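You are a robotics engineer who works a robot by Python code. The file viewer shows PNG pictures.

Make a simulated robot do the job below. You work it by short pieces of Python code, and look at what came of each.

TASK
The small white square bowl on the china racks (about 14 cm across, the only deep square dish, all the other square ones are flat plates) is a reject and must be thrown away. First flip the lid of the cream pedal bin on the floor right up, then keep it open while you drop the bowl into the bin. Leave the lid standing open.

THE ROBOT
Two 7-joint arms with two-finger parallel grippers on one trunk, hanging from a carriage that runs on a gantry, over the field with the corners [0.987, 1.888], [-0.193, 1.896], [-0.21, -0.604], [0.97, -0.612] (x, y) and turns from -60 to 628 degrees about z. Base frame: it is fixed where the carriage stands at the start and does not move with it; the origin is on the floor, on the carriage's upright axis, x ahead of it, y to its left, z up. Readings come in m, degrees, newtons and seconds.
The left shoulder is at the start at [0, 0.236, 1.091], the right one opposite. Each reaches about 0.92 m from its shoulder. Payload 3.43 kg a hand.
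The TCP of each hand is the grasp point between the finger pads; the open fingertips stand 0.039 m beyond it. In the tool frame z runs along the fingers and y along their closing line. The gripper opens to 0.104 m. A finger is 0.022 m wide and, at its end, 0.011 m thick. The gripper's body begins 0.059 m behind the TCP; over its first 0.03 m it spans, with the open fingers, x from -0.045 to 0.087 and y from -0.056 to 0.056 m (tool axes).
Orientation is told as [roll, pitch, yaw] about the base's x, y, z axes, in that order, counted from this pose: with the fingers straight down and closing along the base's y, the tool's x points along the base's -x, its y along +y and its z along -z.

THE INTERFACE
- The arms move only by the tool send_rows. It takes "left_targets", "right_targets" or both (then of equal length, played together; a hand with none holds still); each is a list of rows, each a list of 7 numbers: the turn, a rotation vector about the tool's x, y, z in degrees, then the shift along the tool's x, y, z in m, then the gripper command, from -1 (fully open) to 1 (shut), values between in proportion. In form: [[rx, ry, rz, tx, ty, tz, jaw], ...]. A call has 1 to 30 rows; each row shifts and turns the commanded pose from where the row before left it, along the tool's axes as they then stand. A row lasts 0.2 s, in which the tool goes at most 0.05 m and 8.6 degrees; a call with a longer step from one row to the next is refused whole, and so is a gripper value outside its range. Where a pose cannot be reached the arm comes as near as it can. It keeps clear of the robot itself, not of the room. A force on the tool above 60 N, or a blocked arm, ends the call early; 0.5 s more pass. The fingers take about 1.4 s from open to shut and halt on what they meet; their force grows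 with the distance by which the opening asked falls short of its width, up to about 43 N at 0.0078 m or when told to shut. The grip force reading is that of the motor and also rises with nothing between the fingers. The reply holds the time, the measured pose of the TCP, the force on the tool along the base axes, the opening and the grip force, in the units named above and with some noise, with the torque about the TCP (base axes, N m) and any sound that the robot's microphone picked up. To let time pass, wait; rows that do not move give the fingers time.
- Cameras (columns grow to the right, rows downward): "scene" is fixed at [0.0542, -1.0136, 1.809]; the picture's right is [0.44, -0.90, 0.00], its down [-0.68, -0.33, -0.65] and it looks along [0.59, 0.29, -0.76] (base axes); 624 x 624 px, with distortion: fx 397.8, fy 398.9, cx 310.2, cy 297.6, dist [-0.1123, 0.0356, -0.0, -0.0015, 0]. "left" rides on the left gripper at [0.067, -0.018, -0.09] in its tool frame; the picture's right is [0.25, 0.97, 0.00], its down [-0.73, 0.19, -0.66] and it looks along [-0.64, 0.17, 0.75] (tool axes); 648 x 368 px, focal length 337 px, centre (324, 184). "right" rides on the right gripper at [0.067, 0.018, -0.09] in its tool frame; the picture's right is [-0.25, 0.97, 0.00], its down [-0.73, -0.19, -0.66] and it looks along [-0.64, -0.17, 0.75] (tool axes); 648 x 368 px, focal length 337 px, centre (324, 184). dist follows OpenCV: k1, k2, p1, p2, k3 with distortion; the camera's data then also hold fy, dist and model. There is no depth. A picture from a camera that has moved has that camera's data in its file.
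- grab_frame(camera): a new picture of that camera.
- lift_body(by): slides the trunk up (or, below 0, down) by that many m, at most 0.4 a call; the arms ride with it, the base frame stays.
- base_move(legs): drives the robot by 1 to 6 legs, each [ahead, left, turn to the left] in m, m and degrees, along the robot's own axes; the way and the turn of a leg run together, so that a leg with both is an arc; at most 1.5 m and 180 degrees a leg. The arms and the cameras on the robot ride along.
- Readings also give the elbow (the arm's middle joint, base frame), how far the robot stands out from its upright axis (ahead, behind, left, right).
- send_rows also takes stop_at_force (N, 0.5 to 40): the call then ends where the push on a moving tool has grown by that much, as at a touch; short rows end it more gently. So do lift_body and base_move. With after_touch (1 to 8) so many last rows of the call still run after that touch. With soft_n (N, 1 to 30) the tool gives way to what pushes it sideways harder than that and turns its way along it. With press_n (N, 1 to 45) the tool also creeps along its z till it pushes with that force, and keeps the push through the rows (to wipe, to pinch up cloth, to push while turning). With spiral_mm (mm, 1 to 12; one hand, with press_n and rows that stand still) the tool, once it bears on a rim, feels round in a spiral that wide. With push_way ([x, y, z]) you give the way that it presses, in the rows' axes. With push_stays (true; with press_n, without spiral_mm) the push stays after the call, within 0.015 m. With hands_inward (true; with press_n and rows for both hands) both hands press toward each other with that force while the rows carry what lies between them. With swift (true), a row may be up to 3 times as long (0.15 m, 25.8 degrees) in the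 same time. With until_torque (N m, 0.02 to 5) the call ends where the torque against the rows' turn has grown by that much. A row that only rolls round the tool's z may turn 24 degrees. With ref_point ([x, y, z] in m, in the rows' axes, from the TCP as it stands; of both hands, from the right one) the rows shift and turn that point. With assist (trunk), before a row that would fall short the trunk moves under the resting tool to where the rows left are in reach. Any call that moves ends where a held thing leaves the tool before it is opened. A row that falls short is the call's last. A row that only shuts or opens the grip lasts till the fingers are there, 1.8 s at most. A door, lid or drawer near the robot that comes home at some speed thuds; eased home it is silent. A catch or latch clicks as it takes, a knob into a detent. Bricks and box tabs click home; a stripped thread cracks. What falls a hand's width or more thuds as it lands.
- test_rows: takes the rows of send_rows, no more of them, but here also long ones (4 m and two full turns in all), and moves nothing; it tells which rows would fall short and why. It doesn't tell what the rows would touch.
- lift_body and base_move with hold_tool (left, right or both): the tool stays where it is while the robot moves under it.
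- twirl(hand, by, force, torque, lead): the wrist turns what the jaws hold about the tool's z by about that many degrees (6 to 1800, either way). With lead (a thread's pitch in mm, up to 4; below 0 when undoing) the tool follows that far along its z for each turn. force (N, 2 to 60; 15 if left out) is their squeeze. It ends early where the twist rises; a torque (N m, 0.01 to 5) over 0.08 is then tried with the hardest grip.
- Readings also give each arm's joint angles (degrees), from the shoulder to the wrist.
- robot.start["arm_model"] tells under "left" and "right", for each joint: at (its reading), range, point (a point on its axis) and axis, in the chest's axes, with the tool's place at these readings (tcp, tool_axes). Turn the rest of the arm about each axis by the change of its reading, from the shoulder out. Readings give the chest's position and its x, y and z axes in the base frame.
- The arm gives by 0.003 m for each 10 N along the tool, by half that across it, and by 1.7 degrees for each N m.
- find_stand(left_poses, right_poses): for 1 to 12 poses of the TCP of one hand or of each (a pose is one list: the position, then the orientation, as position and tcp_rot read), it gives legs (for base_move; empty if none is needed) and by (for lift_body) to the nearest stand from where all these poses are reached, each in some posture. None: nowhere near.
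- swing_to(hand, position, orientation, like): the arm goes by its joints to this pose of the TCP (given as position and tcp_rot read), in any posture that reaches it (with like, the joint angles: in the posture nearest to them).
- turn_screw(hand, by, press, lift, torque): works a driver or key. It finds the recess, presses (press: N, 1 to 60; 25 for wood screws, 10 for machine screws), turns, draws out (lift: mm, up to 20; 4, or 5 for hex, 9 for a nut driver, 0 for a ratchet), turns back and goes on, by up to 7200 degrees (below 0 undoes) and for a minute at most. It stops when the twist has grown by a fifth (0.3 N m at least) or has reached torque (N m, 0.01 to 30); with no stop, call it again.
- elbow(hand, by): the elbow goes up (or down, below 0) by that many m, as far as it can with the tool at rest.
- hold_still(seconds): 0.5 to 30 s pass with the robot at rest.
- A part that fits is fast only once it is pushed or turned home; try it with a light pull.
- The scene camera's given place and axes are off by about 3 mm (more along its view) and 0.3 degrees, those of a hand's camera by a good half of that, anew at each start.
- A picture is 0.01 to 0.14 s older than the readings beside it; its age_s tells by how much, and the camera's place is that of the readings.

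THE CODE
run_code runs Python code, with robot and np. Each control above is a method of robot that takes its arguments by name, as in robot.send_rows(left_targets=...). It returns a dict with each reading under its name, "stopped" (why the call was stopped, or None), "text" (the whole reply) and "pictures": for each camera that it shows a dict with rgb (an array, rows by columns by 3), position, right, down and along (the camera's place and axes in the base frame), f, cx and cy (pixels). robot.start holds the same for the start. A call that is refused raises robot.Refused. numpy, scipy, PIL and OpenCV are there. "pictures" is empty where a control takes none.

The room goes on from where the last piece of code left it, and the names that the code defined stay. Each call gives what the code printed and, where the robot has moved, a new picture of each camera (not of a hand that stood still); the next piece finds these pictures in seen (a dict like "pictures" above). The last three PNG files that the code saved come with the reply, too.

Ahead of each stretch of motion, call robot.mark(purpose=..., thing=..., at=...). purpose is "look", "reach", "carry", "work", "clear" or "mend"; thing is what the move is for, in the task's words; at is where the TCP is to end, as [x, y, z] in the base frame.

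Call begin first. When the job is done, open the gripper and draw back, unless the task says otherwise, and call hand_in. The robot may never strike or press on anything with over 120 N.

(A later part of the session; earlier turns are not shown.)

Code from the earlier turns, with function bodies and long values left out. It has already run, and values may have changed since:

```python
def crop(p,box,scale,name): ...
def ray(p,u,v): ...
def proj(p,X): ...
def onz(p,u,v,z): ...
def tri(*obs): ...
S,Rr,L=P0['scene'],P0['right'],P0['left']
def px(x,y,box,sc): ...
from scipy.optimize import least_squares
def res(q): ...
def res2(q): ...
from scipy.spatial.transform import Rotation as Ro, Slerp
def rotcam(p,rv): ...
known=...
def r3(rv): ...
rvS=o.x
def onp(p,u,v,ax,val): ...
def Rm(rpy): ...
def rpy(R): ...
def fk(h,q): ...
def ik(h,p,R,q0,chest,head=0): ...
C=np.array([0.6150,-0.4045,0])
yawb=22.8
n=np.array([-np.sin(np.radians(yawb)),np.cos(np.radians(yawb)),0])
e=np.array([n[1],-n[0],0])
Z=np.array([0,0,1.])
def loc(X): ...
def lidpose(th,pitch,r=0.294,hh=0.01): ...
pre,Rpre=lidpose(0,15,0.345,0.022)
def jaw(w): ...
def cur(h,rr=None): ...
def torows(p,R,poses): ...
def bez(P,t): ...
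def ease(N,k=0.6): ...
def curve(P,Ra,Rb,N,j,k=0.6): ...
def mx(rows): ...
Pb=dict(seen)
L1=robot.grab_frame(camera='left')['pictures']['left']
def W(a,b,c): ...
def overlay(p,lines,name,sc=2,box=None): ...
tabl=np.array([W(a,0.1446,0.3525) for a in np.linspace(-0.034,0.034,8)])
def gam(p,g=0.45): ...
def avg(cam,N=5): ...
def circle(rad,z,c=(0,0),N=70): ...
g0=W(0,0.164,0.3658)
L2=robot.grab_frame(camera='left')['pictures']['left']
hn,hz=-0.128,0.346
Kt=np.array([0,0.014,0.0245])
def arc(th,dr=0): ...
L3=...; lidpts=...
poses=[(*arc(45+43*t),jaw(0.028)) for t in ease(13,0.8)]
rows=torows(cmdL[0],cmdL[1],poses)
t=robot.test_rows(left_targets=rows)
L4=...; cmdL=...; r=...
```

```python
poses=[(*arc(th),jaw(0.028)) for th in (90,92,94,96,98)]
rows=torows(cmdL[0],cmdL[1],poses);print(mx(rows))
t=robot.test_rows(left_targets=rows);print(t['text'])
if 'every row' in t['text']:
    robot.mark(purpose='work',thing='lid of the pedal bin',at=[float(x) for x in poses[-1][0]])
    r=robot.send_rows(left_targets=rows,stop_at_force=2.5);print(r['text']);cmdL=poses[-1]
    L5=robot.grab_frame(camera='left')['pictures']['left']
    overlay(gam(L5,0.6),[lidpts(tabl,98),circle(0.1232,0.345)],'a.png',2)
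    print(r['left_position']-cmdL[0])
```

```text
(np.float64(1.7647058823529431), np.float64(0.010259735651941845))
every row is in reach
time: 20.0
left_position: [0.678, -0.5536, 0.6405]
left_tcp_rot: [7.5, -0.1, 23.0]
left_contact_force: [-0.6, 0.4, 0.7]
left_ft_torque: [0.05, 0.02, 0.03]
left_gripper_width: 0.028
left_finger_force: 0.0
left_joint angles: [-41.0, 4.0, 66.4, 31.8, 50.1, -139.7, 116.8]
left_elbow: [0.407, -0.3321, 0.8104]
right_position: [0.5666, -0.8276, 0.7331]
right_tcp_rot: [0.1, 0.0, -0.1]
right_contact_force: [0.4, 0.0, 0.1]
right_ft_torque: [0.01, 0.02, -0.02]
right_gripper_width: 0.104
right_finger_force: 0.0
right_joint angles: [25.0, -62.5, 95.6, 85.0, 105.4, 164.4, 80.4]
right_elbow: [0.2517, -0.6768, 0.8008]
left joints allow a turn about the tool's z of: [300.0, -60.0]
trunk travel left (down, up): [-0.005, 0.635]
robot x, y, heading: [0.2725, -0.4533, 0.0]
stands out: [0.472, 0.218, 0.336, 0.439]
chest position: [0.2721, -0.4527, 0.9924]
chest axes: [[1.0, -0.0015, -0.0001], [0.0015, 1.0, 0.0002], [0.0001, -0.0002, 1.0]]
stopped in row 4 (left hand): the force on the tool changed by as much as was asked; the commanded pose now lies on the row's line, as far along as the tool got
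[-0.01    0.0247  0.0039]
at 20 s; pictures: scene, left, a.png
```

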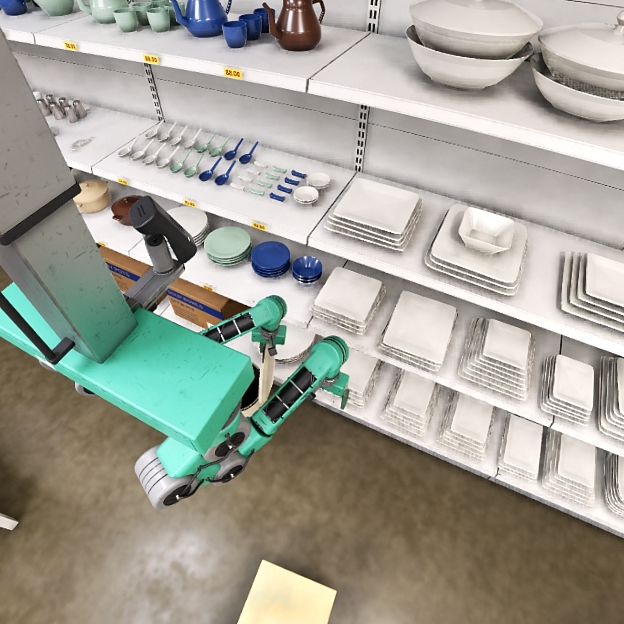

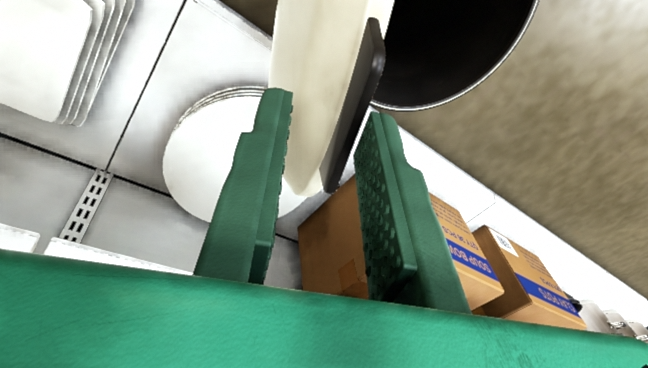

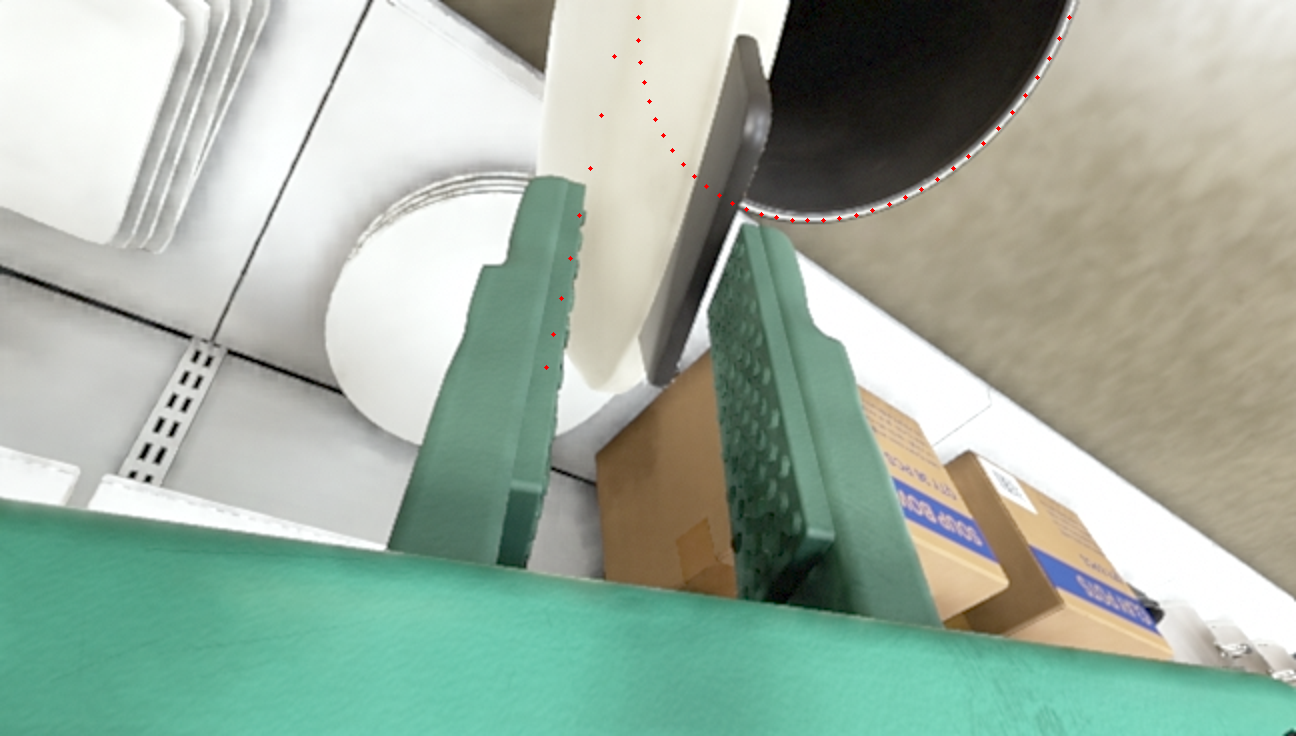

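```python
r=robot.hold_still(seconds=0.8);print(r['text'])
def one(p,u,v,ev):
    o,d=ray(p,u,v);return loc(o+d*(ev-(o-C)@e)/(d@e))
for nm,p,uv in(('88',L4,(657,393)),('93',L5,(660,385))):
    X=one(p,*px(*uv,(0,0),2),0.0335);print(nm,X,np.degrees(np.arctan2(X[2]-hz,X[1]-hn))-np.degrees(np.arctan2(0.0065,0.2726)))
overlay(gam(L4,0.6),[circle(0.1232,0.345)],'a.png',5,(360,0,570,140))
overlay(gam(L5,0.6),[circle(0.1232,0.345)],'b.png',5,(360,0,570,140))
crop(seen['scene'],(220,310,320,440),8,'c.png')
```

```text
time: 20.8
left_position: [0.6778, -0.5536, 0.6401]
left_tcp_rot: [8.0, 0.0, 23.0]
left_contact_force: [0.3, 0.9, -0.5]
left_mean force: [-0.32, 0.2, 0.3]
left_ft_torque: [0.02, -0.01, -0.01]
left_gripper_width: 0.0274
left_finger_force: 0.0
left_joint angles: [-41.1, 4.4, 66.3, 31.2, 50.3, -140.1, 117.2]
left_elbow: [0.4059, -0.3312, 0.8116]
right_position: [0.5668, -0.8277, 0.7332]
right_tcp_rot: [0.1, 0.0, -0.1]
right_contact_force: [0.3, -0.6, 0.0]
right_mean force: [-0.11, 0.13, -0.02]
right_ft_torque: [-0.04, 0.01, 0.0]
right_gripper_width: 0.104
right_finger_force: 0.0
right_joint angles: [25.0, -62.5, 95.6, 85.0, 105.4, 164.4, 80.4]
right_elbow: [0.2517, -0.6768, 0.8008]
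trunk travel left (down, up): [-0.005, 0.635]
robot x, y, heading: [0.2725, -0.4532, 0.0]
stands out: [0.473, 0.217, 0.336, 0.439]
chest position: [0.2723, -0.4529, 0.9924]
chest axes: [[1.0, -0.0014, 0.0], [0.0014, 1.0, 0.0001], [0.0, -0.0001, 1.0]]
88 [ 0.0335 -0.1237  0.6182] 87.72495621101358
93 [ 0.0335 -0.1463  0.6176] 92.48524143717412
at 21 s; pictures: scene, a.png, b.png, c.png
```

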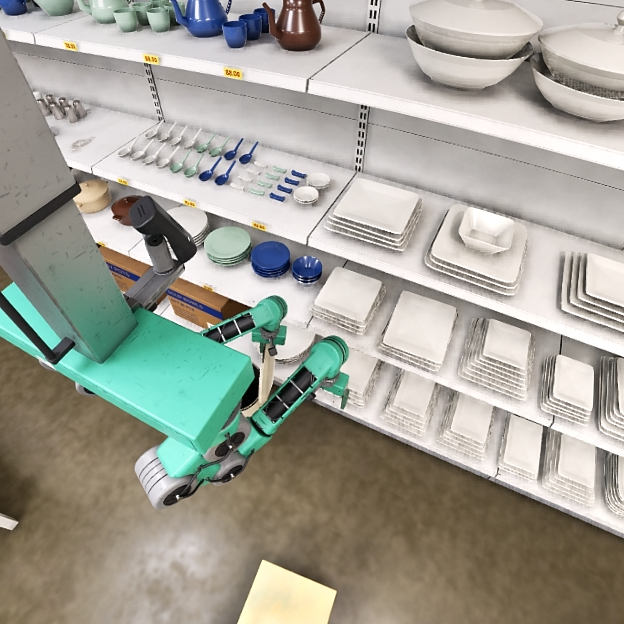

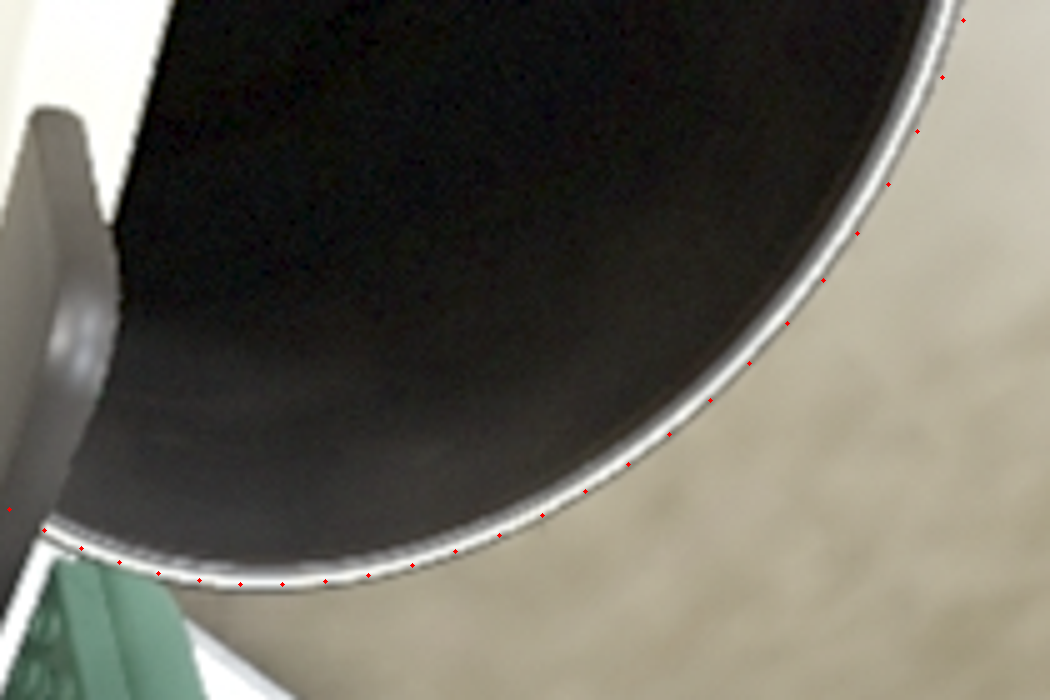

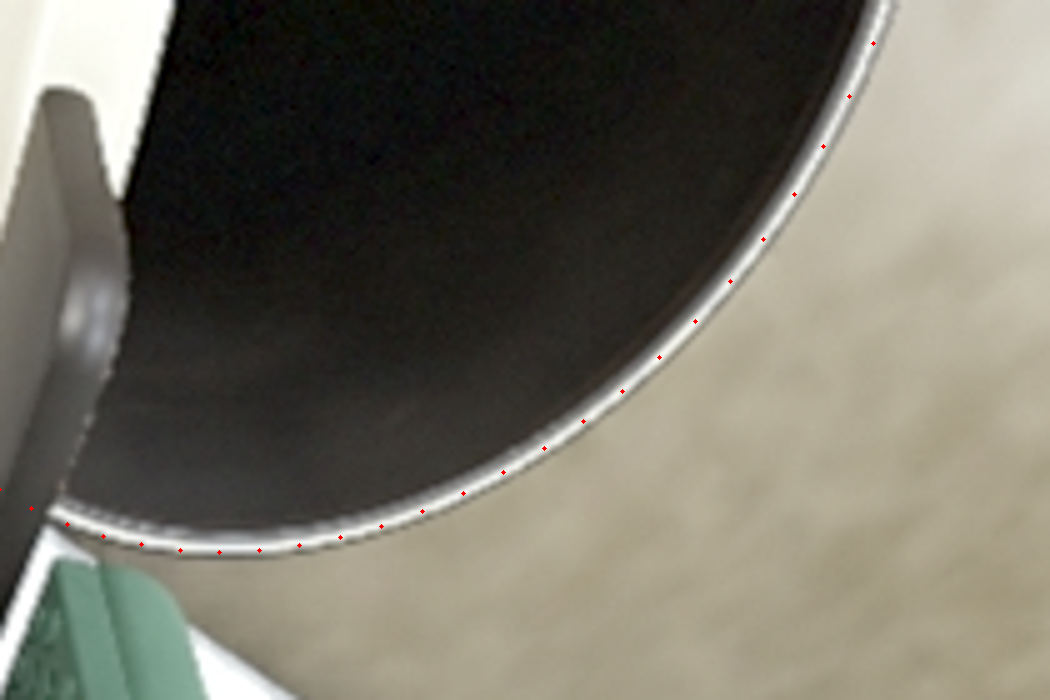

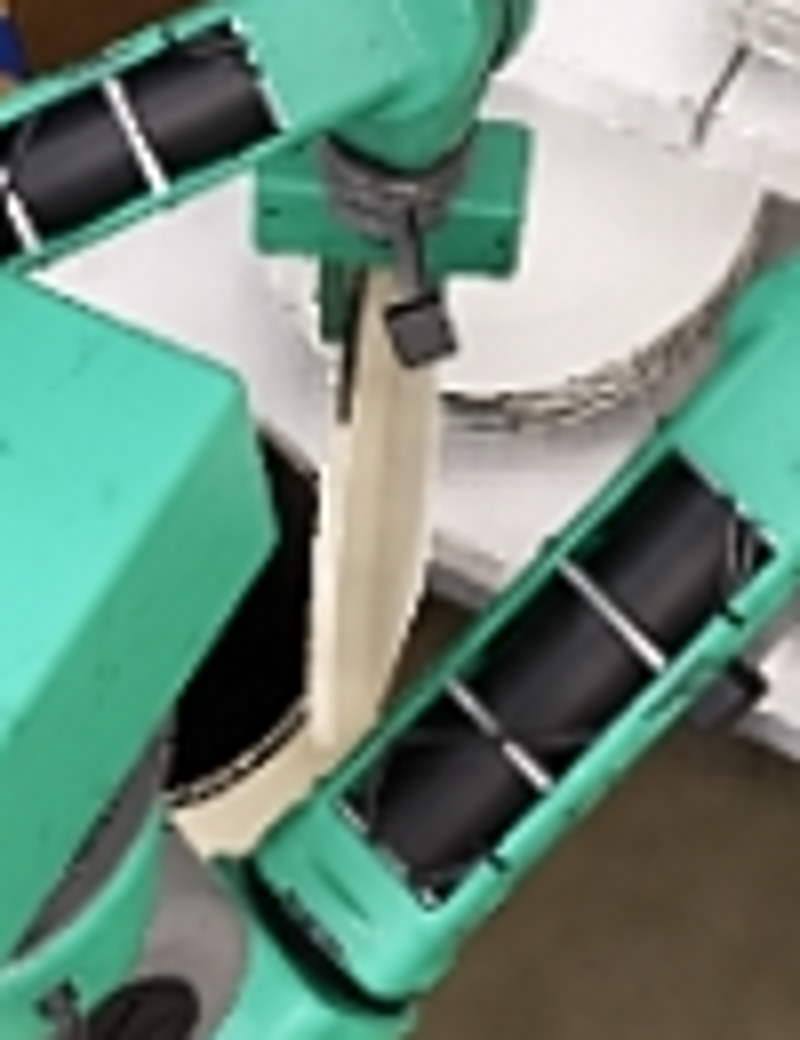

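```python
park=np.array([0.52,-0.10,0.76])
robot.mark(purpose='clear',thing='lid of the pedal bin',at=[float(x) for x in park])
r=robot.send_rows(left_targets=[[0,0,0,0,0,0,jaw(0.07)]]);print(r['text'])
L6=robot.grab_frame(camera='left')['pictures']['left']
import time; time.sleep(1.5)
g=robot.grab_frame(camera='left');L7=g['pictures']['left'];print(g.get('time'))
overlay(gam(L6,0.6),[lidpts(tabl,92.5)],'a.png',3,(200,0,460,260))
overlay(gam(L7,0.6),[lidpts(tabl,92.5)],'b.png',3,(200,0,460,260))
```

```text
time: 21.9
left_position: [0.6778, -0.5537, 0.6401]
left_tcp_rot: [8.0, 0.0, 23.0]
left_contact_force: [-0.9, 0.9, 0.0]
left_mean force: [0.09, 0.06, -0.05]
left_ft_torque: [0.0, 0.02, 0.0]
left_gripper_width: 0.0696
left_finger_force: 0.1
left_joint angles: [-41.1, 4.4, 66.3, 31.2, 50.2, -140.1, 117.2]
left_elbow: [0.4059, -0.3312, 0.8116]
right_position: [0.5668, -0.8278, 0.7332]
right_tcp_rot: [0.1, 0.0, -0.1]
right_contact_force: [-0.7, 0.5, 0.6]
right_mean force: [0.0, 0.11, -0.24]
right_ft_torque: [-0.01, 0.02, -0.02]
right_gripper_width: 0.104
right_finger_force: 0.1
right_joint angles: [25.0, -62.5, 95.6, 85.0, 105.4, 164.4, 80.4]
right_elbow: [0.2517, -0.6768, 0.8008]
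left joints allow a turn about the tool's z of: [300.0, -60.0]
trunk travel left (down, up): [-0.005, 0.635]
robot x, y, heading: [0.2725, -0.4532, 0.0]
stands out: [0.473, 0.217, 0.336, 0.439]
chest position: [0.2722, -0.453, 0.9924]
chest axes: [[1.0, -0.0014, 0.0], [0.0014, 1.0, 0.0], [0.0, 0.0, 1.0]]
None
at 22 s; pictures: scene, left, a.png, b.png
```

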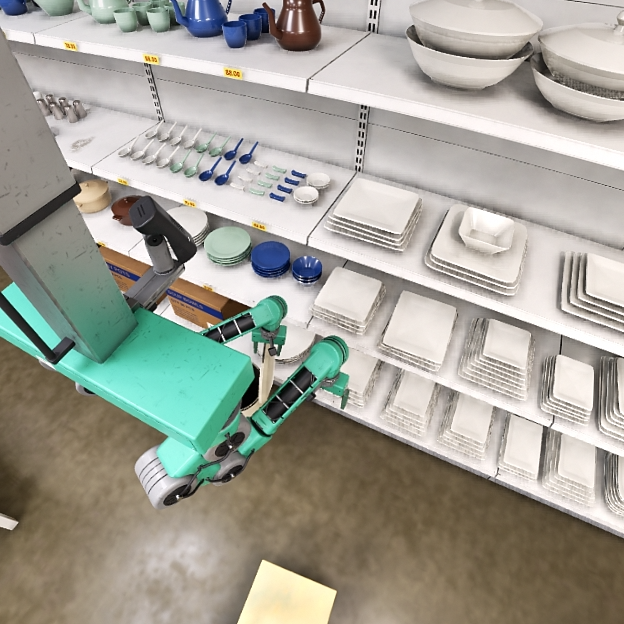

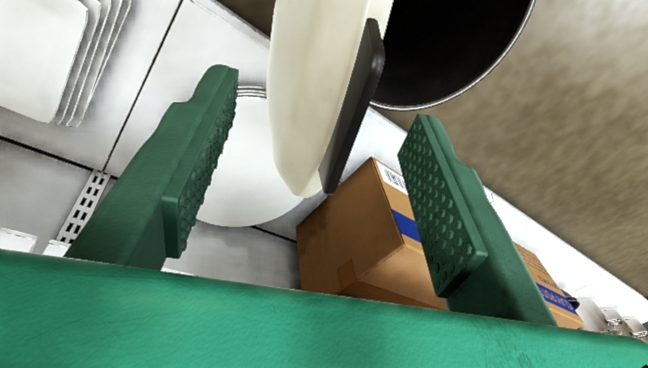

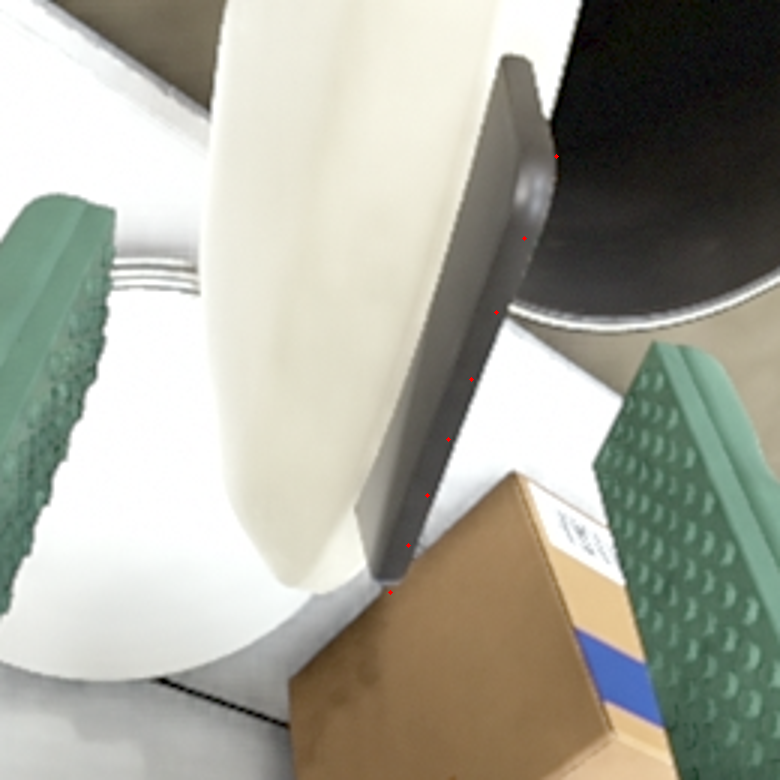

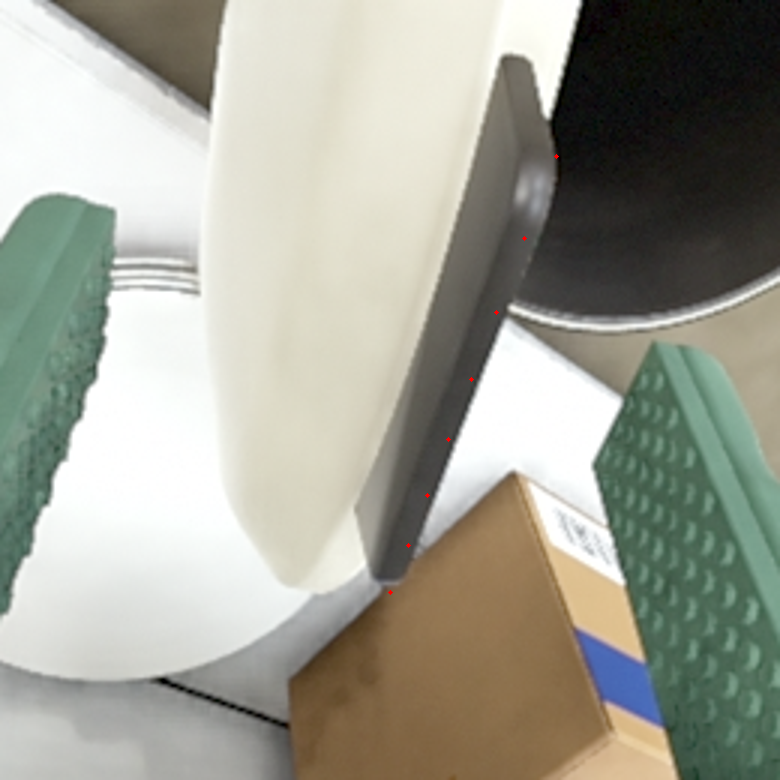

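```python
Sc=robot.grab_frame(camera='scene')['pictures']['scene']
pr,Rr_=cur('right')
Sx=rotcam(Sc,rvS)
tips=np.array([pr+[a,-0.06,-0.039] for a in(-0.011,0.011)])
overlay(Sx,[tips,lidpts(tabl,92.8)],'a.png',7,(230,300,370,440))
crop(Sc,(445,195,530,270),12,'b.png')
# seam of the base deck and price tag from hand cameras
print(tri((Rr,*px(576,346,(0,0),2)),(Pb['left'],219.5,14),(L5,*px(369,4,(0,0),2))))
print('back',tri((Rr,*px(644,508,(0,0),2)),(Pb['left'],211,181),(Pb['right'],450,200),(L5,*px(214,340,(0,0),2))))
print('tag',tri((Pb['left'],326,242),(L1,18,110)))
print('seam2',tri((Rr,*px(82,446,(0,0),2)),(Pb['right'],80,148)))
crop(Sc,(220,260,360,340),7,'c.png')
```

```text
(array([ 0.8273, -0.6278,  0.1216]), [0.0011, 0.0071, 0.0082])
back (array([ 1.2411, -0.6292,  0.1204]), [0.0018, 0.0022, 0.0016, 0.0024])
tag (array([ 0.8395, -0.4225,  0.5955]), [0.0009, 0.0009])
seam2 (array([ 0.8119, -1.5142,  0.1353]), [0.0019, 0.0019])
at 22 s; pictures: a.png, b.png, c.png
```

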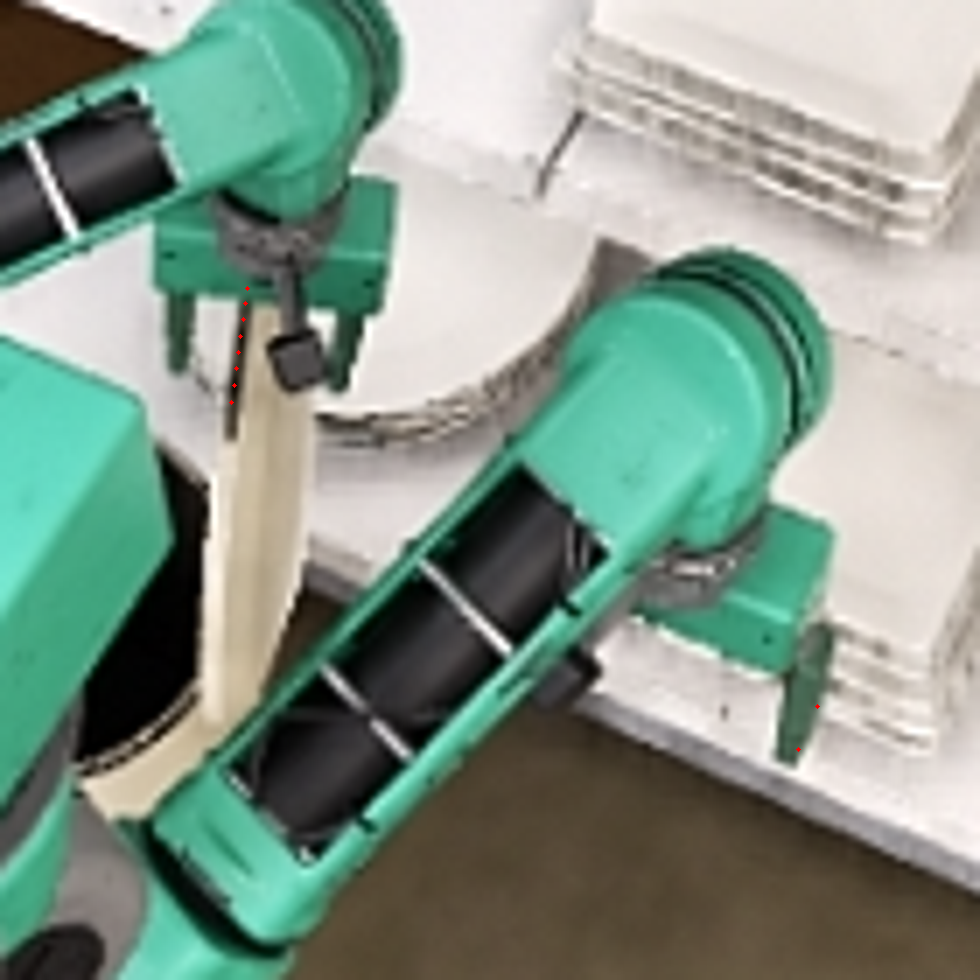

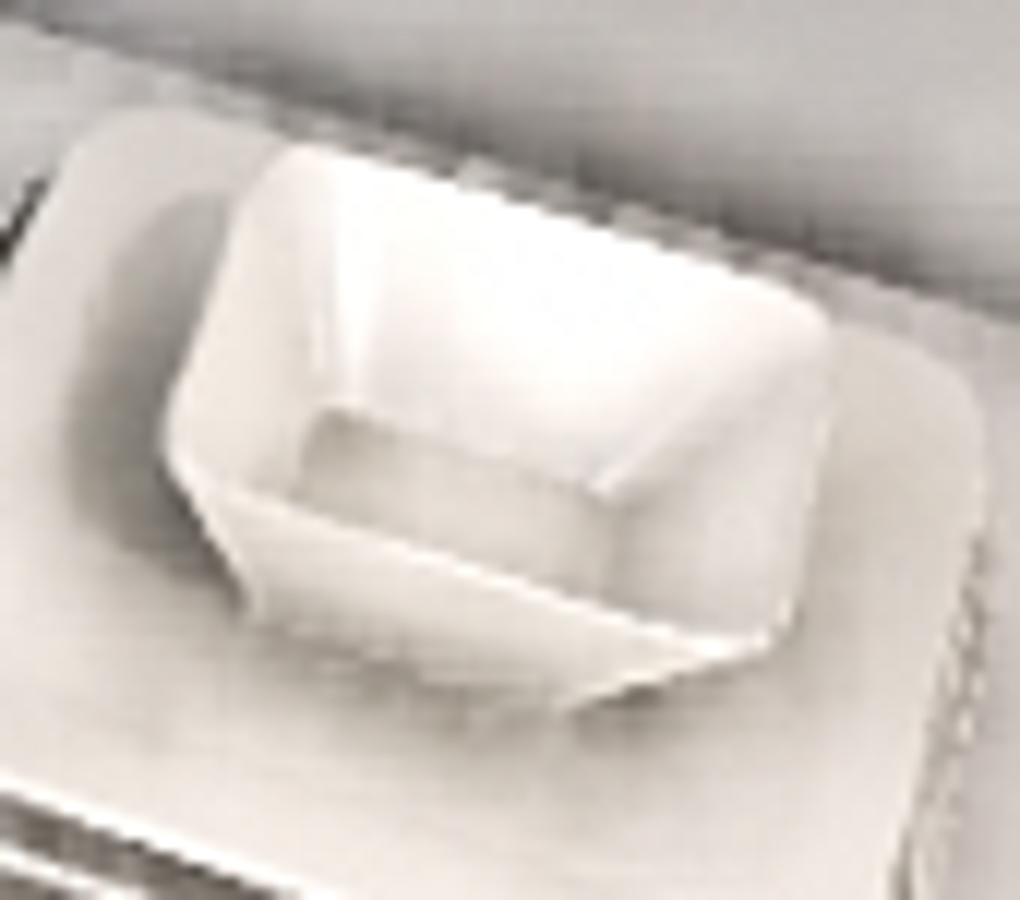

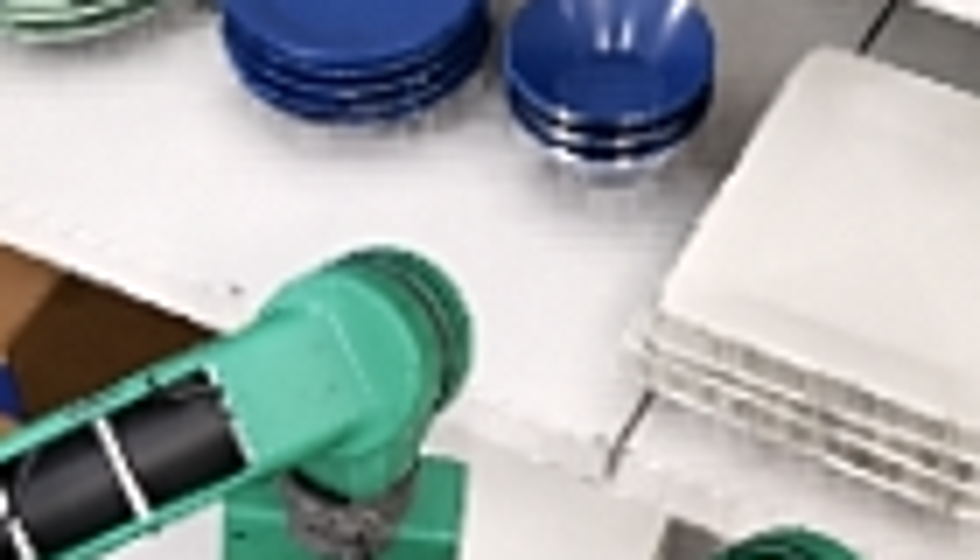

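```python
kn=known+[(tips[0],px(792,764,(230,300),7)),(lidpts(tabl,92.8)[0],px(232,412,(230,300),7)),(np.array([0.8395,-0.4225,0.5955]),px(156,467,(200,130),2.6)),
 (np.array([0.8273,-0.6278,0.1216]),px(276,676,(200,130),2.6)),(np.array([0.822,-1.527,0.122]),px(773,877,(200,130),2.6))]
sf=[px(140,185,(280,200),5),px(143,397,(280,0),5)];sb=[px(385,858,(280,0),5),px(452,165,(280,0),5)]
def mk(x):
    c=rotcam(S,x[:3]);c['position']=S['position']+x[3:6];c['f']=S['f']*(1+x[6]);c['fy']=S['fy']*(1+x[6]);c['cx']=S['cx']+x[7];c['cy']=S['cy']+x[8];return c
def r4(x):
    c=mk(x);rr=[]
    for X,uv in kn: rr+=list(proj(c,X)[0]-uv)
    for i in range(2):
        rr+=list(0.5*(proj(c,[0.838+x[11],-0.627,x[9+i]])[0]-sf[i]));rr+=list(0.5*(proj(c,[1.241,-0.63,x[9+i]])[0]-sb[i]))
    return rr+list(x[:3]/0.007)+list(x[3:6]/0.004)+[x[6]/0.005,x[7]/2,x[8]/2,x[11]/0.005]
o=least_squares(r4,np.r_[np.zeros(9),1.03,1.47,0],x_scale='jac');print(np.degrees(o.x[:3]),o.x[3:],o.fun);S3=mk(o.x)
print('lip3',onp(S3,*px(135,460,(280,0),5),0,0.838),'lip2',onp(S3,*px(134,226,(280,200),5),0,0.838))
print('lip3 near bowl',onp(S3,*px(900,52,(200,130),2.6),0,0.834))
b12=lambda x,y:px(x,y,(445,195),12)
rim=[b12(270,128),b12(843,305),b12(782,668),b12(148,470)]
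for z in(1.10,1.11,1.12,1.13,1.14):
    Q=np.array([onz(S3,u,v,z) for u,v in rim]);print(z,Q.mean(0),np.linalg.norm(Q-np.roll(Q,1,0),axis=1))
for z in(1.05,1.06,1.07,1.08):
    print(z,[onz(S3,*b12(*a),z) for a in((325,405),(625,495),(245,618),(575,710))])
for z in(1.05,1.06,1.07,1.08):
    Q=np.array([onz(S3,*px(*a,(410,180),7),z) for a in((305,155),(830,315),(735,738),(135,520))]);print('plate',z,Q.mean(0),np.linalg.norm(Q-np.roll(Q,1,0),axis=1))
```

```text
[-0.5019  0.4165 -0.5744] [-0.0002  0.0023  0.0013 -0.0043  0.168  -1.6793  1.0382  1.4841  0.0053] [ 0.6109  0.5008 -0.0001  0.5275  0.4649 -0.3591 -0.0242  0.5601  0.5075
 -1.1396  0.0521 -0.7966 -0.238  -0.5832 -0.0371 -1.3068 -0.1395  3.0805
 -0.5586  0.2971 -0.2982 -0.3398 -1.1951  0.2385 -0.425  -0.3232 -1.2514
  1.0385 -1.4322 -0.053   0.5677  0.318  -0.8672  0.084  -0.8396  1.0672]
lip3 [ 0.838  -0.6314  1.4609] lip2 [ 0.838  -0.6293  1.0137]
lip3 near bowl [ 0.834  -1.1254  1.4564]
1.1 [ 1.0505 -1.0999  1.1   ] [0.1467 0.1438 0.1436 0.1469]
1.11 [ 1.0364 -1.0986  1.11  ] [0.1447 0.1418 0.1416 0.1448]
1.12 [ 1.0224 -1.0974  1.12  ] [0.1426 0.1398 0.1395 0.1428]
1.13 [ 1.0084 -1.0961  1.13  ] [0.1405 0.1378 0.1375 0.1407]
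1.14 [ 0.9944 -1.0949  1.14  ] [0.1385 0.1357 0.1355 0.1386]
1.05 [array([ 1.0896, -1.0635,  1.05  ]), array([ 1.0901, -1.1397,  1.05  ]), array([ 0.9996, -1.0596,  1.05  ]), array([ 1.0037, -1.1391,  1.05  ])]
1.06 [array([ 1.0759, -1.0628,  1.06  ]), array([ 1.0764, -1.138 ,  1.06  ]), array([ 0.9871, -1.059 ,  1.06  ]), array([ 0.9912, -1.1375,  1.06  ])]
1.07 [array([ 1.0623, -1.0622,  1.07  ]), array([ 1.0628, -1.1363,  1.07  ]), array([ 0.9747, -1.0584,  1.07  ]), array([ 0.9788, -1.1358,  1.07  ])]
1.08 [array([ 1.0487, -1.0615,  1.08  ]), array([ 1.0492, -1.1346,  1.08  ]), array([ 0.9622, -1.0577,  1.08  ]), array([ 0.9663, -1.1341,  1.08  ])]
plate 1.05 [ 1.0544 -1.0986  1.05  ] [0.2782 0.2414 0.2864 0.2417]
plate 1.06 [ 1.0412 -1.0974  1.06  ] [0.2745 0.2382 0.2827 0.2386]
plate 1.07 [ 1.0281 -1.0963  1.07  ] [0.2708 0.235  0.2789 0.2354]
plate 1.08 [ 1.0149 -1.0951  1.08  ] [0.2672 0.2319 0.2751 0.2322]
at 22 s; pictures: none, as the robot has not moved
```

```python
def Rb(tilt,yaw=0): return Rm([tilt,0,-90+yaw])
print(Rb(28))
park=np.array([0.62,-0.25,0.72])
pl,Rl=cur('left');pr,Rr_=cur('right')
leg=np.array([0.09,-0.135,0]);preB=np.array([0.87,-1.096,1.19]);wp=preB-leg
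N=21
posL=curve([pl,pl+0.10*Z,pl+0.10*Z+0.03*n,park],Rl,Rm([0,-5,23]),N,jaw(0.07))
sl=Slerp([0,1],Ro.from_matrix([Rr_,Rb(45)]))
posR=[]
for t_ in ease(N):
    tt=np.clip(t_,0,1);tilt=45*(1-(1-tt)**1.5)
    posR.append((bez([pr,[0.67,-0.88,0.86],[0.68,-0.93,1.14],wp],tt),Ro.from_euler('y',-tilt,degrees=True).as_matrix()@Rm([0,0,-90*tt]),jaw(0.055)))
rowsL=torows(pl,Rl,posL);rowsR=torows(pr,Rr_,posR);print(mx(rowsL),mx(rowsR))
print(robot.test_rows(left_targets=rowsL,right_targets=rowsR)['text'])
q=np.array(r['right_joint angles']);ch=np.array(r['chest position'])
for a,b in zip(posR,posL):
    q,er,pts=ik('right',a[0],a[1],q,ch);print(a[0],q.round(0),round(er,1),loc(b[0]))
for p_,t_ in(([0.935,-1.096,1.14],28),([0.93,-1.096,1.19],30)):
    q,er,pts=ik('right',np.array(p_),Rb(t_),q,ch+leg);print(q.round(0),round(er,1),pts[3],pts[5])
```

```text
[[-0.      0.8829  0.4695]
 [ 1.      0.      0.    ]
 [ 0.      0.4695 -0.8829]]
(np.float64(0.7176113708057029), np.float64(0.03130671634345177)) (np.float64(7.749490742451782), np.float64(0.04528940335986223))
right hand would fall short: row 4, 6, 7, 8, 9, 10, 11, 12, 13, 14, 16 (row 4: joint 3, 6 at its end (1 is at the shoulder); short by 0.021 m and 3.0 degrees; another posture of the arm reaches the last pose; with assist the robot looks for a place from which the rows are in reach)
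[ 0.5727 -0.8308  0.7408] [ 26. -61.  95.  86. 106. 164.  82.] 1.3 [ 0.0001 -0.1618  0.6458]
[ 0.5792 -0.8343  0.7497] [ 26. -59.  95.  85. 107. 164.  84.] 1.9 [ 0.0001 -0.1617  0.652 ]
[ 0.5867 -0.8384  0.7612] [ 27. -57.  95.  85. 108. 164.  86.] 2.8 [ 0.0001 -0.1614  0.6592]
[ 0.5956 -0.8436  0.7762] [ 27. -54.  95.  85. 109. 164.  89.] 4.1 [ 0.0001 -0.1607  0.6676]
[ 0.6059 -0.85    0.7958] [ 28. -51.  95.  84. 111. 164.  93.] 6.0 [ 0.0003 -0.1594  0.6771]
[ 0.6174 -0.8576  0.8208] [ 29. -47.  95.  83. 113. 164.  98.] 8.7 [ 0.0005 -0.157   0.6873]
[ 0.6297 -0.8664  0.8514] [ 31. -41.  95.  82. 115. 164. 103.] 12.0 [ 0.0011 -0.1529  0.6977]
[ 0.6425 -0.8761  0.8872] [ 32. -34.  95.  79. 118. 164. 110.] 15.6 [ 0.0021 -0.1462  0.7075]
[ 0.6554 -0.8865  0.9271] [ 34. -26.  95.  76. 121. 164. 118.] 18.6 [ 0.0038 -0.1361  0.7159]
[ 0.6682 -0.8971  0.9692] [ 36. -17.  95.  70. 125. 164. 126.] 20.1 [ 0.0064 -0.1217  0.7225]
[ 0.681  -0.9075  1.0112] [ 37.  -6.  95.  62. 128. 164. 134.] 18.9 [ 0.0101 -0.1027  0.7271]
[ 0.6937 -0.9174  1.0507] [ 38.   5.  95.  53. 130. 164. 142.] 14.7 [ 0.0149 -0.0792  0.7297]
[ 0.7064 -0.9265  1.0858] [ 38.  16.  95.  42. 132. 164. 149.] 7.4 [ 0.0207 -0.0518  0.7305]
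[ 0.7189 -0.9344  1.1151] [ 38.  27.  93.  34. 132. 164. 155.] 0.0 [ 0.0272 -0.022   0.7301]
[ 0.7309 -0.9411  1.1382] [ 38.  35.  85.  35. 134. 163. 162.] 0.0 [0.034  0.0086 0.7288]
[ 0.7421 -0.9466  1.1556] [ 38.  41.  78.  36. 136. 161. 169.] 0.0 [0.0406 0.038  0.7272]
[ 0.7521 -0.951   1.168 ] [ 38.  47.  69.  41. 135. 163. 172.] 0.0 [0.0468 0.0648 0.7254]
[ 0.7607 -0.9544  1.1767] [ 38.  52.  65.  41. 134. 164. 172.] 7.4 [0.0522 0.0881 0.7238]
[ 0.768  -0.957   1.1826] [ 37.  56.  62.  39. 133. 164. 172.] 14.4 [0.0568 0.1079 0.7224]
[ 0.7743 -0.9592  1.1868] [ 37.  59.  59.  38. 132. 164. 172.] 20.2 [0.0608 0.1249 0.7212]
[ 0.78  -0.961  1.19 ] [ 37.  61.  57.  38. 131. 164. 172.] 25.1 [0.0645 0.1405 0.72  ]
[ 30.  76.  38.  29. 120. 164. 172.] 11.3 [ 0.6135 -0.9679  1.0542] [ 0.8371 -1.096   1.3313]
[ 30.  88.  29.  27. 121. 164. 172.] 12.7 [ 0.6107 -0.9697  1.0938] [ 0.8261 -1.096   1.3782]
at 22 s; pictures: scene
```

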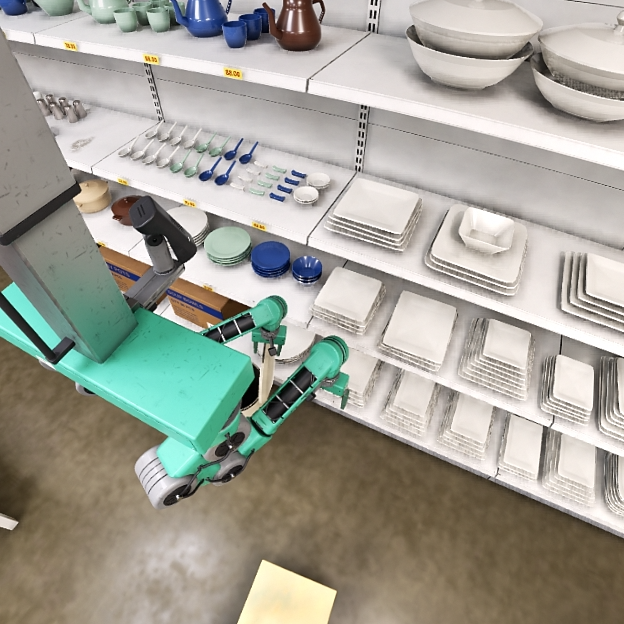

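```python
def Ra(tilt,yaw=90): return Rm([-tilt,0,yaw])
print(Ra(28))
ch2=np.array([0.272,-0.595,1.24]);q=np.array(r['right_joint angles']);p0=pr+ch2-ch
for a in curve([p0,[0.66,-1.03,1.05],[0.76,-1.096,1.2],preB],Rr_,Ra(42),10,0)+[(np.array([0.935,-1.096,1.14]),Ra(28),0)]:
    q,er,pts=ik('right',a[0],a[1],q,ch2);print(a[0],q.round(0),round(er,1))
park=np.array([0.55,0.0,0.72])
posL=curve([pl,pl+0.15*Z,[0.66,-0.30,0.74],park],Rl,Rm([0,0,23]),24,jaw(0.07),0.4)
rowsL=torows(pl,Rl,posL);print(mx(rowsL))
for b in posL[:6]:print(loc(b[0]))
t=robot.test_rows(left_targets=rowsL);print(t['text'])
```

```text
[[-0.     -0.8829  0.4695]
 [-1.      0.     -0.    ]
 [ 0.     -0.4695 -0.8829]]
[ 0.5789 -0.9778  0.9904] [ 25. -59.  95.  84. 105. 164.  77.] 0.5
[ 0.5974 -0.9896  1.006 ] [ 25. -53.  95.  81. 105. 163.  71.] 0.0
[ 0.6261 -1.0077  1.0326] [ 26. -45.  95.  76. 108. 160.  65.] 0.0
[ 0.6654 -1.031   1.0711] [ 26. -32.  94.  69. 114. 154.  58.] 0.0
[ 0.7121 -1.0555  1.1151] [ 28. -17.  90.  62. 123. 147.  51.] 0.0
[ 0.7599 -1.0755  1.1533] [ 29.  -3.  84.  55. 134. 138.  44.] 0.0
[ 0.8023 -1.088   1.1775] [ 30.   8.  78.  51. 144. 130.  39.] 0.0
[ 0.8343 -1.0937  1.1879] [ 30.  15.  72.  47. 152. 123.  35.] 0.0
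[ 0.8556 -1.0956  1.1904] [ 30.  19.  69.  45. 158. 119.  32.] 0.0
[ 0.87  -1.096  1.19 ] [ 30.  22.  67.  44. 161. 116.  30.] 0.0
[ 0.935 -1.096  1.14 ] [ 25.  46.  48.  25. 154. 115.  30.] 0.0
(np.float64(0.46514879059538394), np.float64(0.04057261259037125))
[ 0.0002 -0.1614  0.6511]
[ 0.0007 -0.16    0.6617]
[ 0.0016 -0.1573  0.6724]
[ 0.0029 -0.1531  0.6831]
[ 0.0049 -0.1468  0.694 ]
[ 0.0076 -0.1378  0.7046]
left hand would fall short: row 11, 12, 13, 14 (row 11: joint 3, 6 at its end (1 is at the shoulder); short by 0.011 m and 0.0 degrees; another posture of the arm reaches the last pose; with assist the robot looks for a place from which the rows are in reach)
at 22 s; pictures: scene
```

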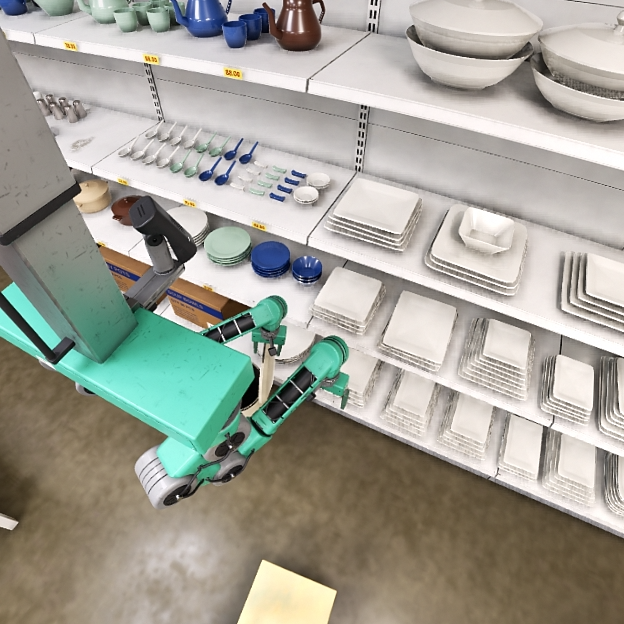

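```python
park=np.array([0.56,0.0,0.67])
posL=curve([pl,pl+0.12*Z,[0.66,-0.30,0.68],park],Rl,Rm([0,0,23]),21,jaw(0.07),0.4)
rowsL=torows(pl,Rl,posL);print(mx(rowsL))
for b in posL[:7]:print(loc(b[0]))
t=robot.test_rows(left_targets=rowsL);print(t['text'])
if 'every row' in t['text']:
    robot.mark(purpose='clear',thing='lid of the pedal bin',at=[float(x) for x in park])
    r=robot.send_rows(left_targets=rowsL);print(r['stopped'],r['left_position'])
    robot.mark(purpose='reach',thing='small white square bowl',at=[0.935,-1.096,1.14])
    r=robot.lift_body(by=0.23);print(r['stopped'])
    r=robot.base_move(legs=[[0.01,-0.138,0]]);print(r['text'])
```

```text
(np.float64(0.5327655866583413), np.float64(0.046246718093971635))
[ 0.0003 -0.1613  0.65  ]
[ 0.0009 -0.1594  0.6594]
[ 0.0021 -0.1558  0.6686]
[ 0.004  -0.1498  0.6776]
[ 0.0068 -0.1407  0.6861]
[ 0.0108 -0.1276  0.6936]
[ 0.0161 -0.1096  0.6996]
every row is in reach
None [0.5612, -0.001, 0.6711]
None
time: 31.7
left_position: [0.5713, -0.1407, 0.9002]
left_tcp_rot: [-0.1, -0.1, 22.5]
left_contact_force: [-0.2, 0.8, -0.5]
left_ft_torque: [0.0, 0.0, 0.02]
left_gripper_width: 0.0696
left_finger_force: 0.1
left_joint angles: [37.1, -47.6, 80.6, 80.8, 62.4, -150.5, 48.0]
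left_elbow: [0.2819, -0.3546, 0.9983]
right_position: [0.5765, -0.9672, 0.9617]
right_tcp_rot: [-0.1, -0.1, -0.2]
right_contact_force: [0.1, 0.3, 0.5]
right_ft_torque: [-0.03, 0.01, 0.0]
right_gripper_width: 0.104
right_finger_force: 0.0
right_joint angles: [25.0, -62.8, 96.0, 84.9, 105.8, 163.9, 80.8]
right_elbow: [0.2586, -0.8169, 1.0334]
trunk travel left (down, up): [-0.234, 0.406]
robot x, y, heading: [0.2818, -0.5936, -0.2]
stands out: [0.349, 0.218, 0.514, 0.439]
chest position: [0.281, -0.5919, 1.222]
chest axes: [[1.0, -0.0038, 0.0], [0.0038, 1.0, 0.0003], [0.0, -0.0003, 1.0]]
at 32 s; pictures: scene, right, left
```

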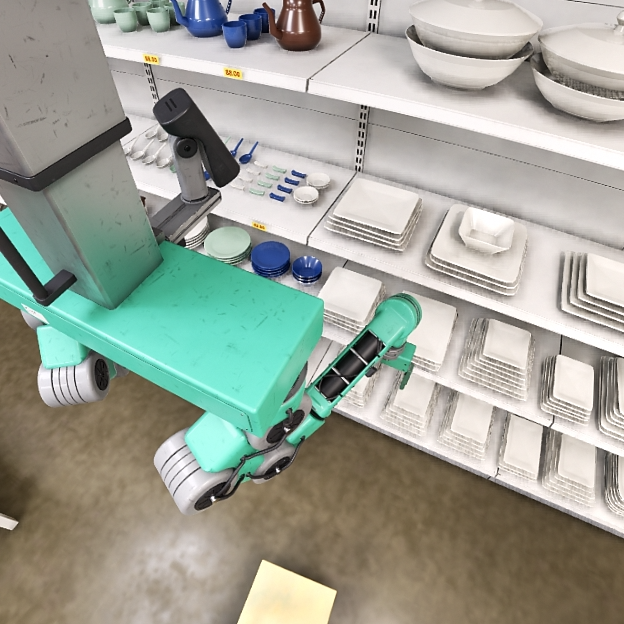

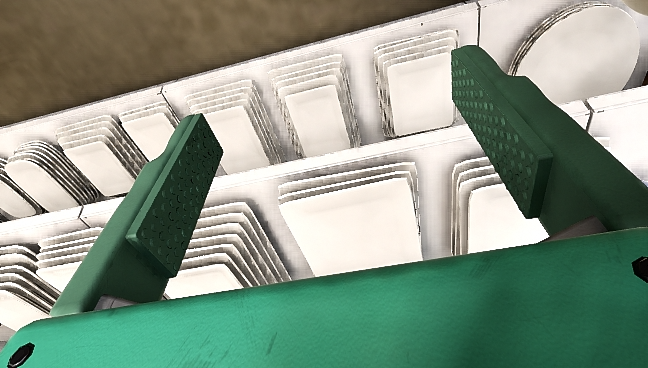

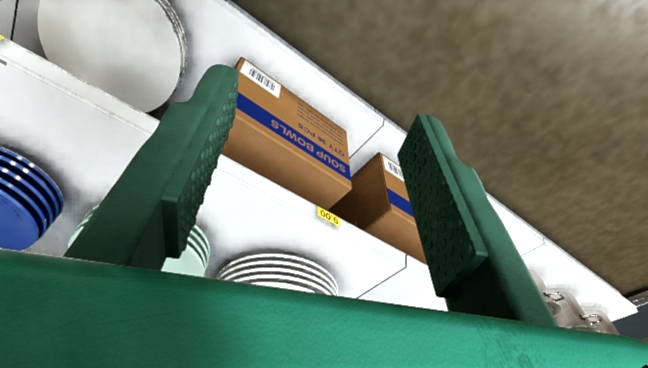

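```python
Pc=dict(seen)
pr,Rr_=cur('right');preB=np.array([0.885,-1.096,1.195])
posR=curve([pr,[0.68,-1.03,1.04],[0.76,-1.096,1.21],preB],Rr_,Ra(36),19,jaw(0.05))
rowsR=torows(pr,Rr_,posR);print(mx(rowsR))
t=robot.test_rows(right_targets=rowsR);print(t['text'])
if 'every row' in t['text']:
    robot.mark(purpose='reach',thing='small white square bowl',at=[float(x) for x in preB])
    r=robot.send_rows(right_targets=rowsR);print(r['text']);cmdR=posR[-1]
    R1=robot.grab_frame(camera='right')['pictures']['right']
    def sq(cx,cy,z,hx,hy=None,yaw=0,N=12):
        hy=hy or hx;t=np.linspace(-1,1,N);o=np.ones(N)
        P=np.r_[np.c_[t,o],np.c_[t,-o],np.c_[o,t],np.c_[-o,t]]*[hx,hy]
        a=np.radians(yaw);P=P@np.array([[np.cos(a),np.sin(a)],[-np.sin(a),np.cos(a)]])
        return np.c_[P+[cx,cy],np.full(len(P),z)]
    overlay(R1,[sq(1.0084,-1.096,1.13,0.07)],'a.png',2)
```

```text
(np.float64(8.037003379024148), np.float64(0.03778562111382115))
right hand would fall short: row 4 (row 4: joint 3, 6 at its end (1 is at the shoulder); short by 0.011 m and 2.0 degrees; another posture of the arm reaches the last pose; with assist the robot looks for a place from which the rows are in reach)
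at 32 s; pictures: scene
```

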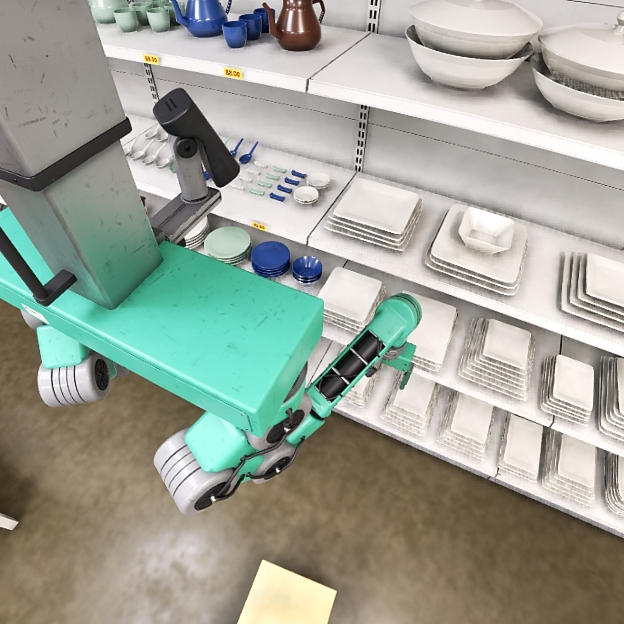

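```python
posR=curve([pr,[0.70,-1.04,0.99],[0.75,-1.096,1.21],preB],Rr_,Ra(36),19,jaw(0.05))
rowsR=torows(pr,Rr_,posR);print(mx(rowsR))
t=robot.test_rows(right_targets=rowsR);print(t['text'])
def sq(cx,cy,z,hx,hy=None,yaw=0,N=12):
    hy=hy or hx;t=np.linspace(-1,1,N);o=np.ones(N)
    P=np.r_[np.c_[t,o],np.c_[t,-o],np.c_[o,t],np.c_[-o,t]]*[hx,hy]
    a=np.radians(yaw);P=P@np.array([[np.cos(a),np.sin(a)],[-np.sin(a),np.cos(a)]])
    return np.c_[P+[cx,cy],np.full(len(P),z)]
if 'every row' in t['text']:
    robot.mark(purpose='reach',thing='small white square bowl',at=[float(x) for x in preB])
    r=robot.send_rows(right_targets=rowsR);print(r['text']);cmdR=posR[-1]
    R1=robot.grab_frame(camera='right')['pictures']['right']
    overlay(R1,[sq(1.0084,-1.096,1.13,0.07)],'a.png',2)
```

```text
(np.float64(8.037003379024148), np.float64(0.03822094137620966))
every row is in reach
time: 36.0
left_position: [0.5717, -0.1412, 0.9004]
left_tcp_rot: [-0.1, -0.1, 22.5]
left_contact_force: [-0.7, -0.3, 0.2]
left_ft_torque: [-0.01, 0.0, 0.01]
left_gripper_width: 0.0696
left_finger_force: 0.0
left_joint angles: [37.1, -48.0, 81.6, 80.5, 63.0, -151.2, 48.6]
left_elbow: [0.2824, -0.3547, 0.9985]
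right_position: [0.8855, -1.0973, 1.1936]
right_tcp_rot: [-35.8, -0.2, 89.9]
right_contact_force: [0.3, -0.3, 0.2]
right_ft_torque: [-0.05, 0.03, -0.02]
right_gripper_width: 0.0498
right_finger_force: 0.2
right_joint angles: [29.1, 33.7, 64.0, 34.6, 153.9, 123.9, 25.4]
right_elbow: [0.4971, -0.9456, 1.1439]
right joints allow a turn about the tool's z of: [150.0, -200.0]
trunk travel left (down, up): [-0.234, 0.406]
robot x, y, heading: [0.2818, -0.5939, -0.2]
stands out: [0.651, 0.186, 0.514, 0.598]
chest position: [0.2808, -0.5916, 1.218]
chest axes: [[1.0, -0.0038, 0.0], [0.0038, 1.0, 0.0], [0.0, 0.0, 1.0]]
at 36 s; pictures: scene, right, a.png
```

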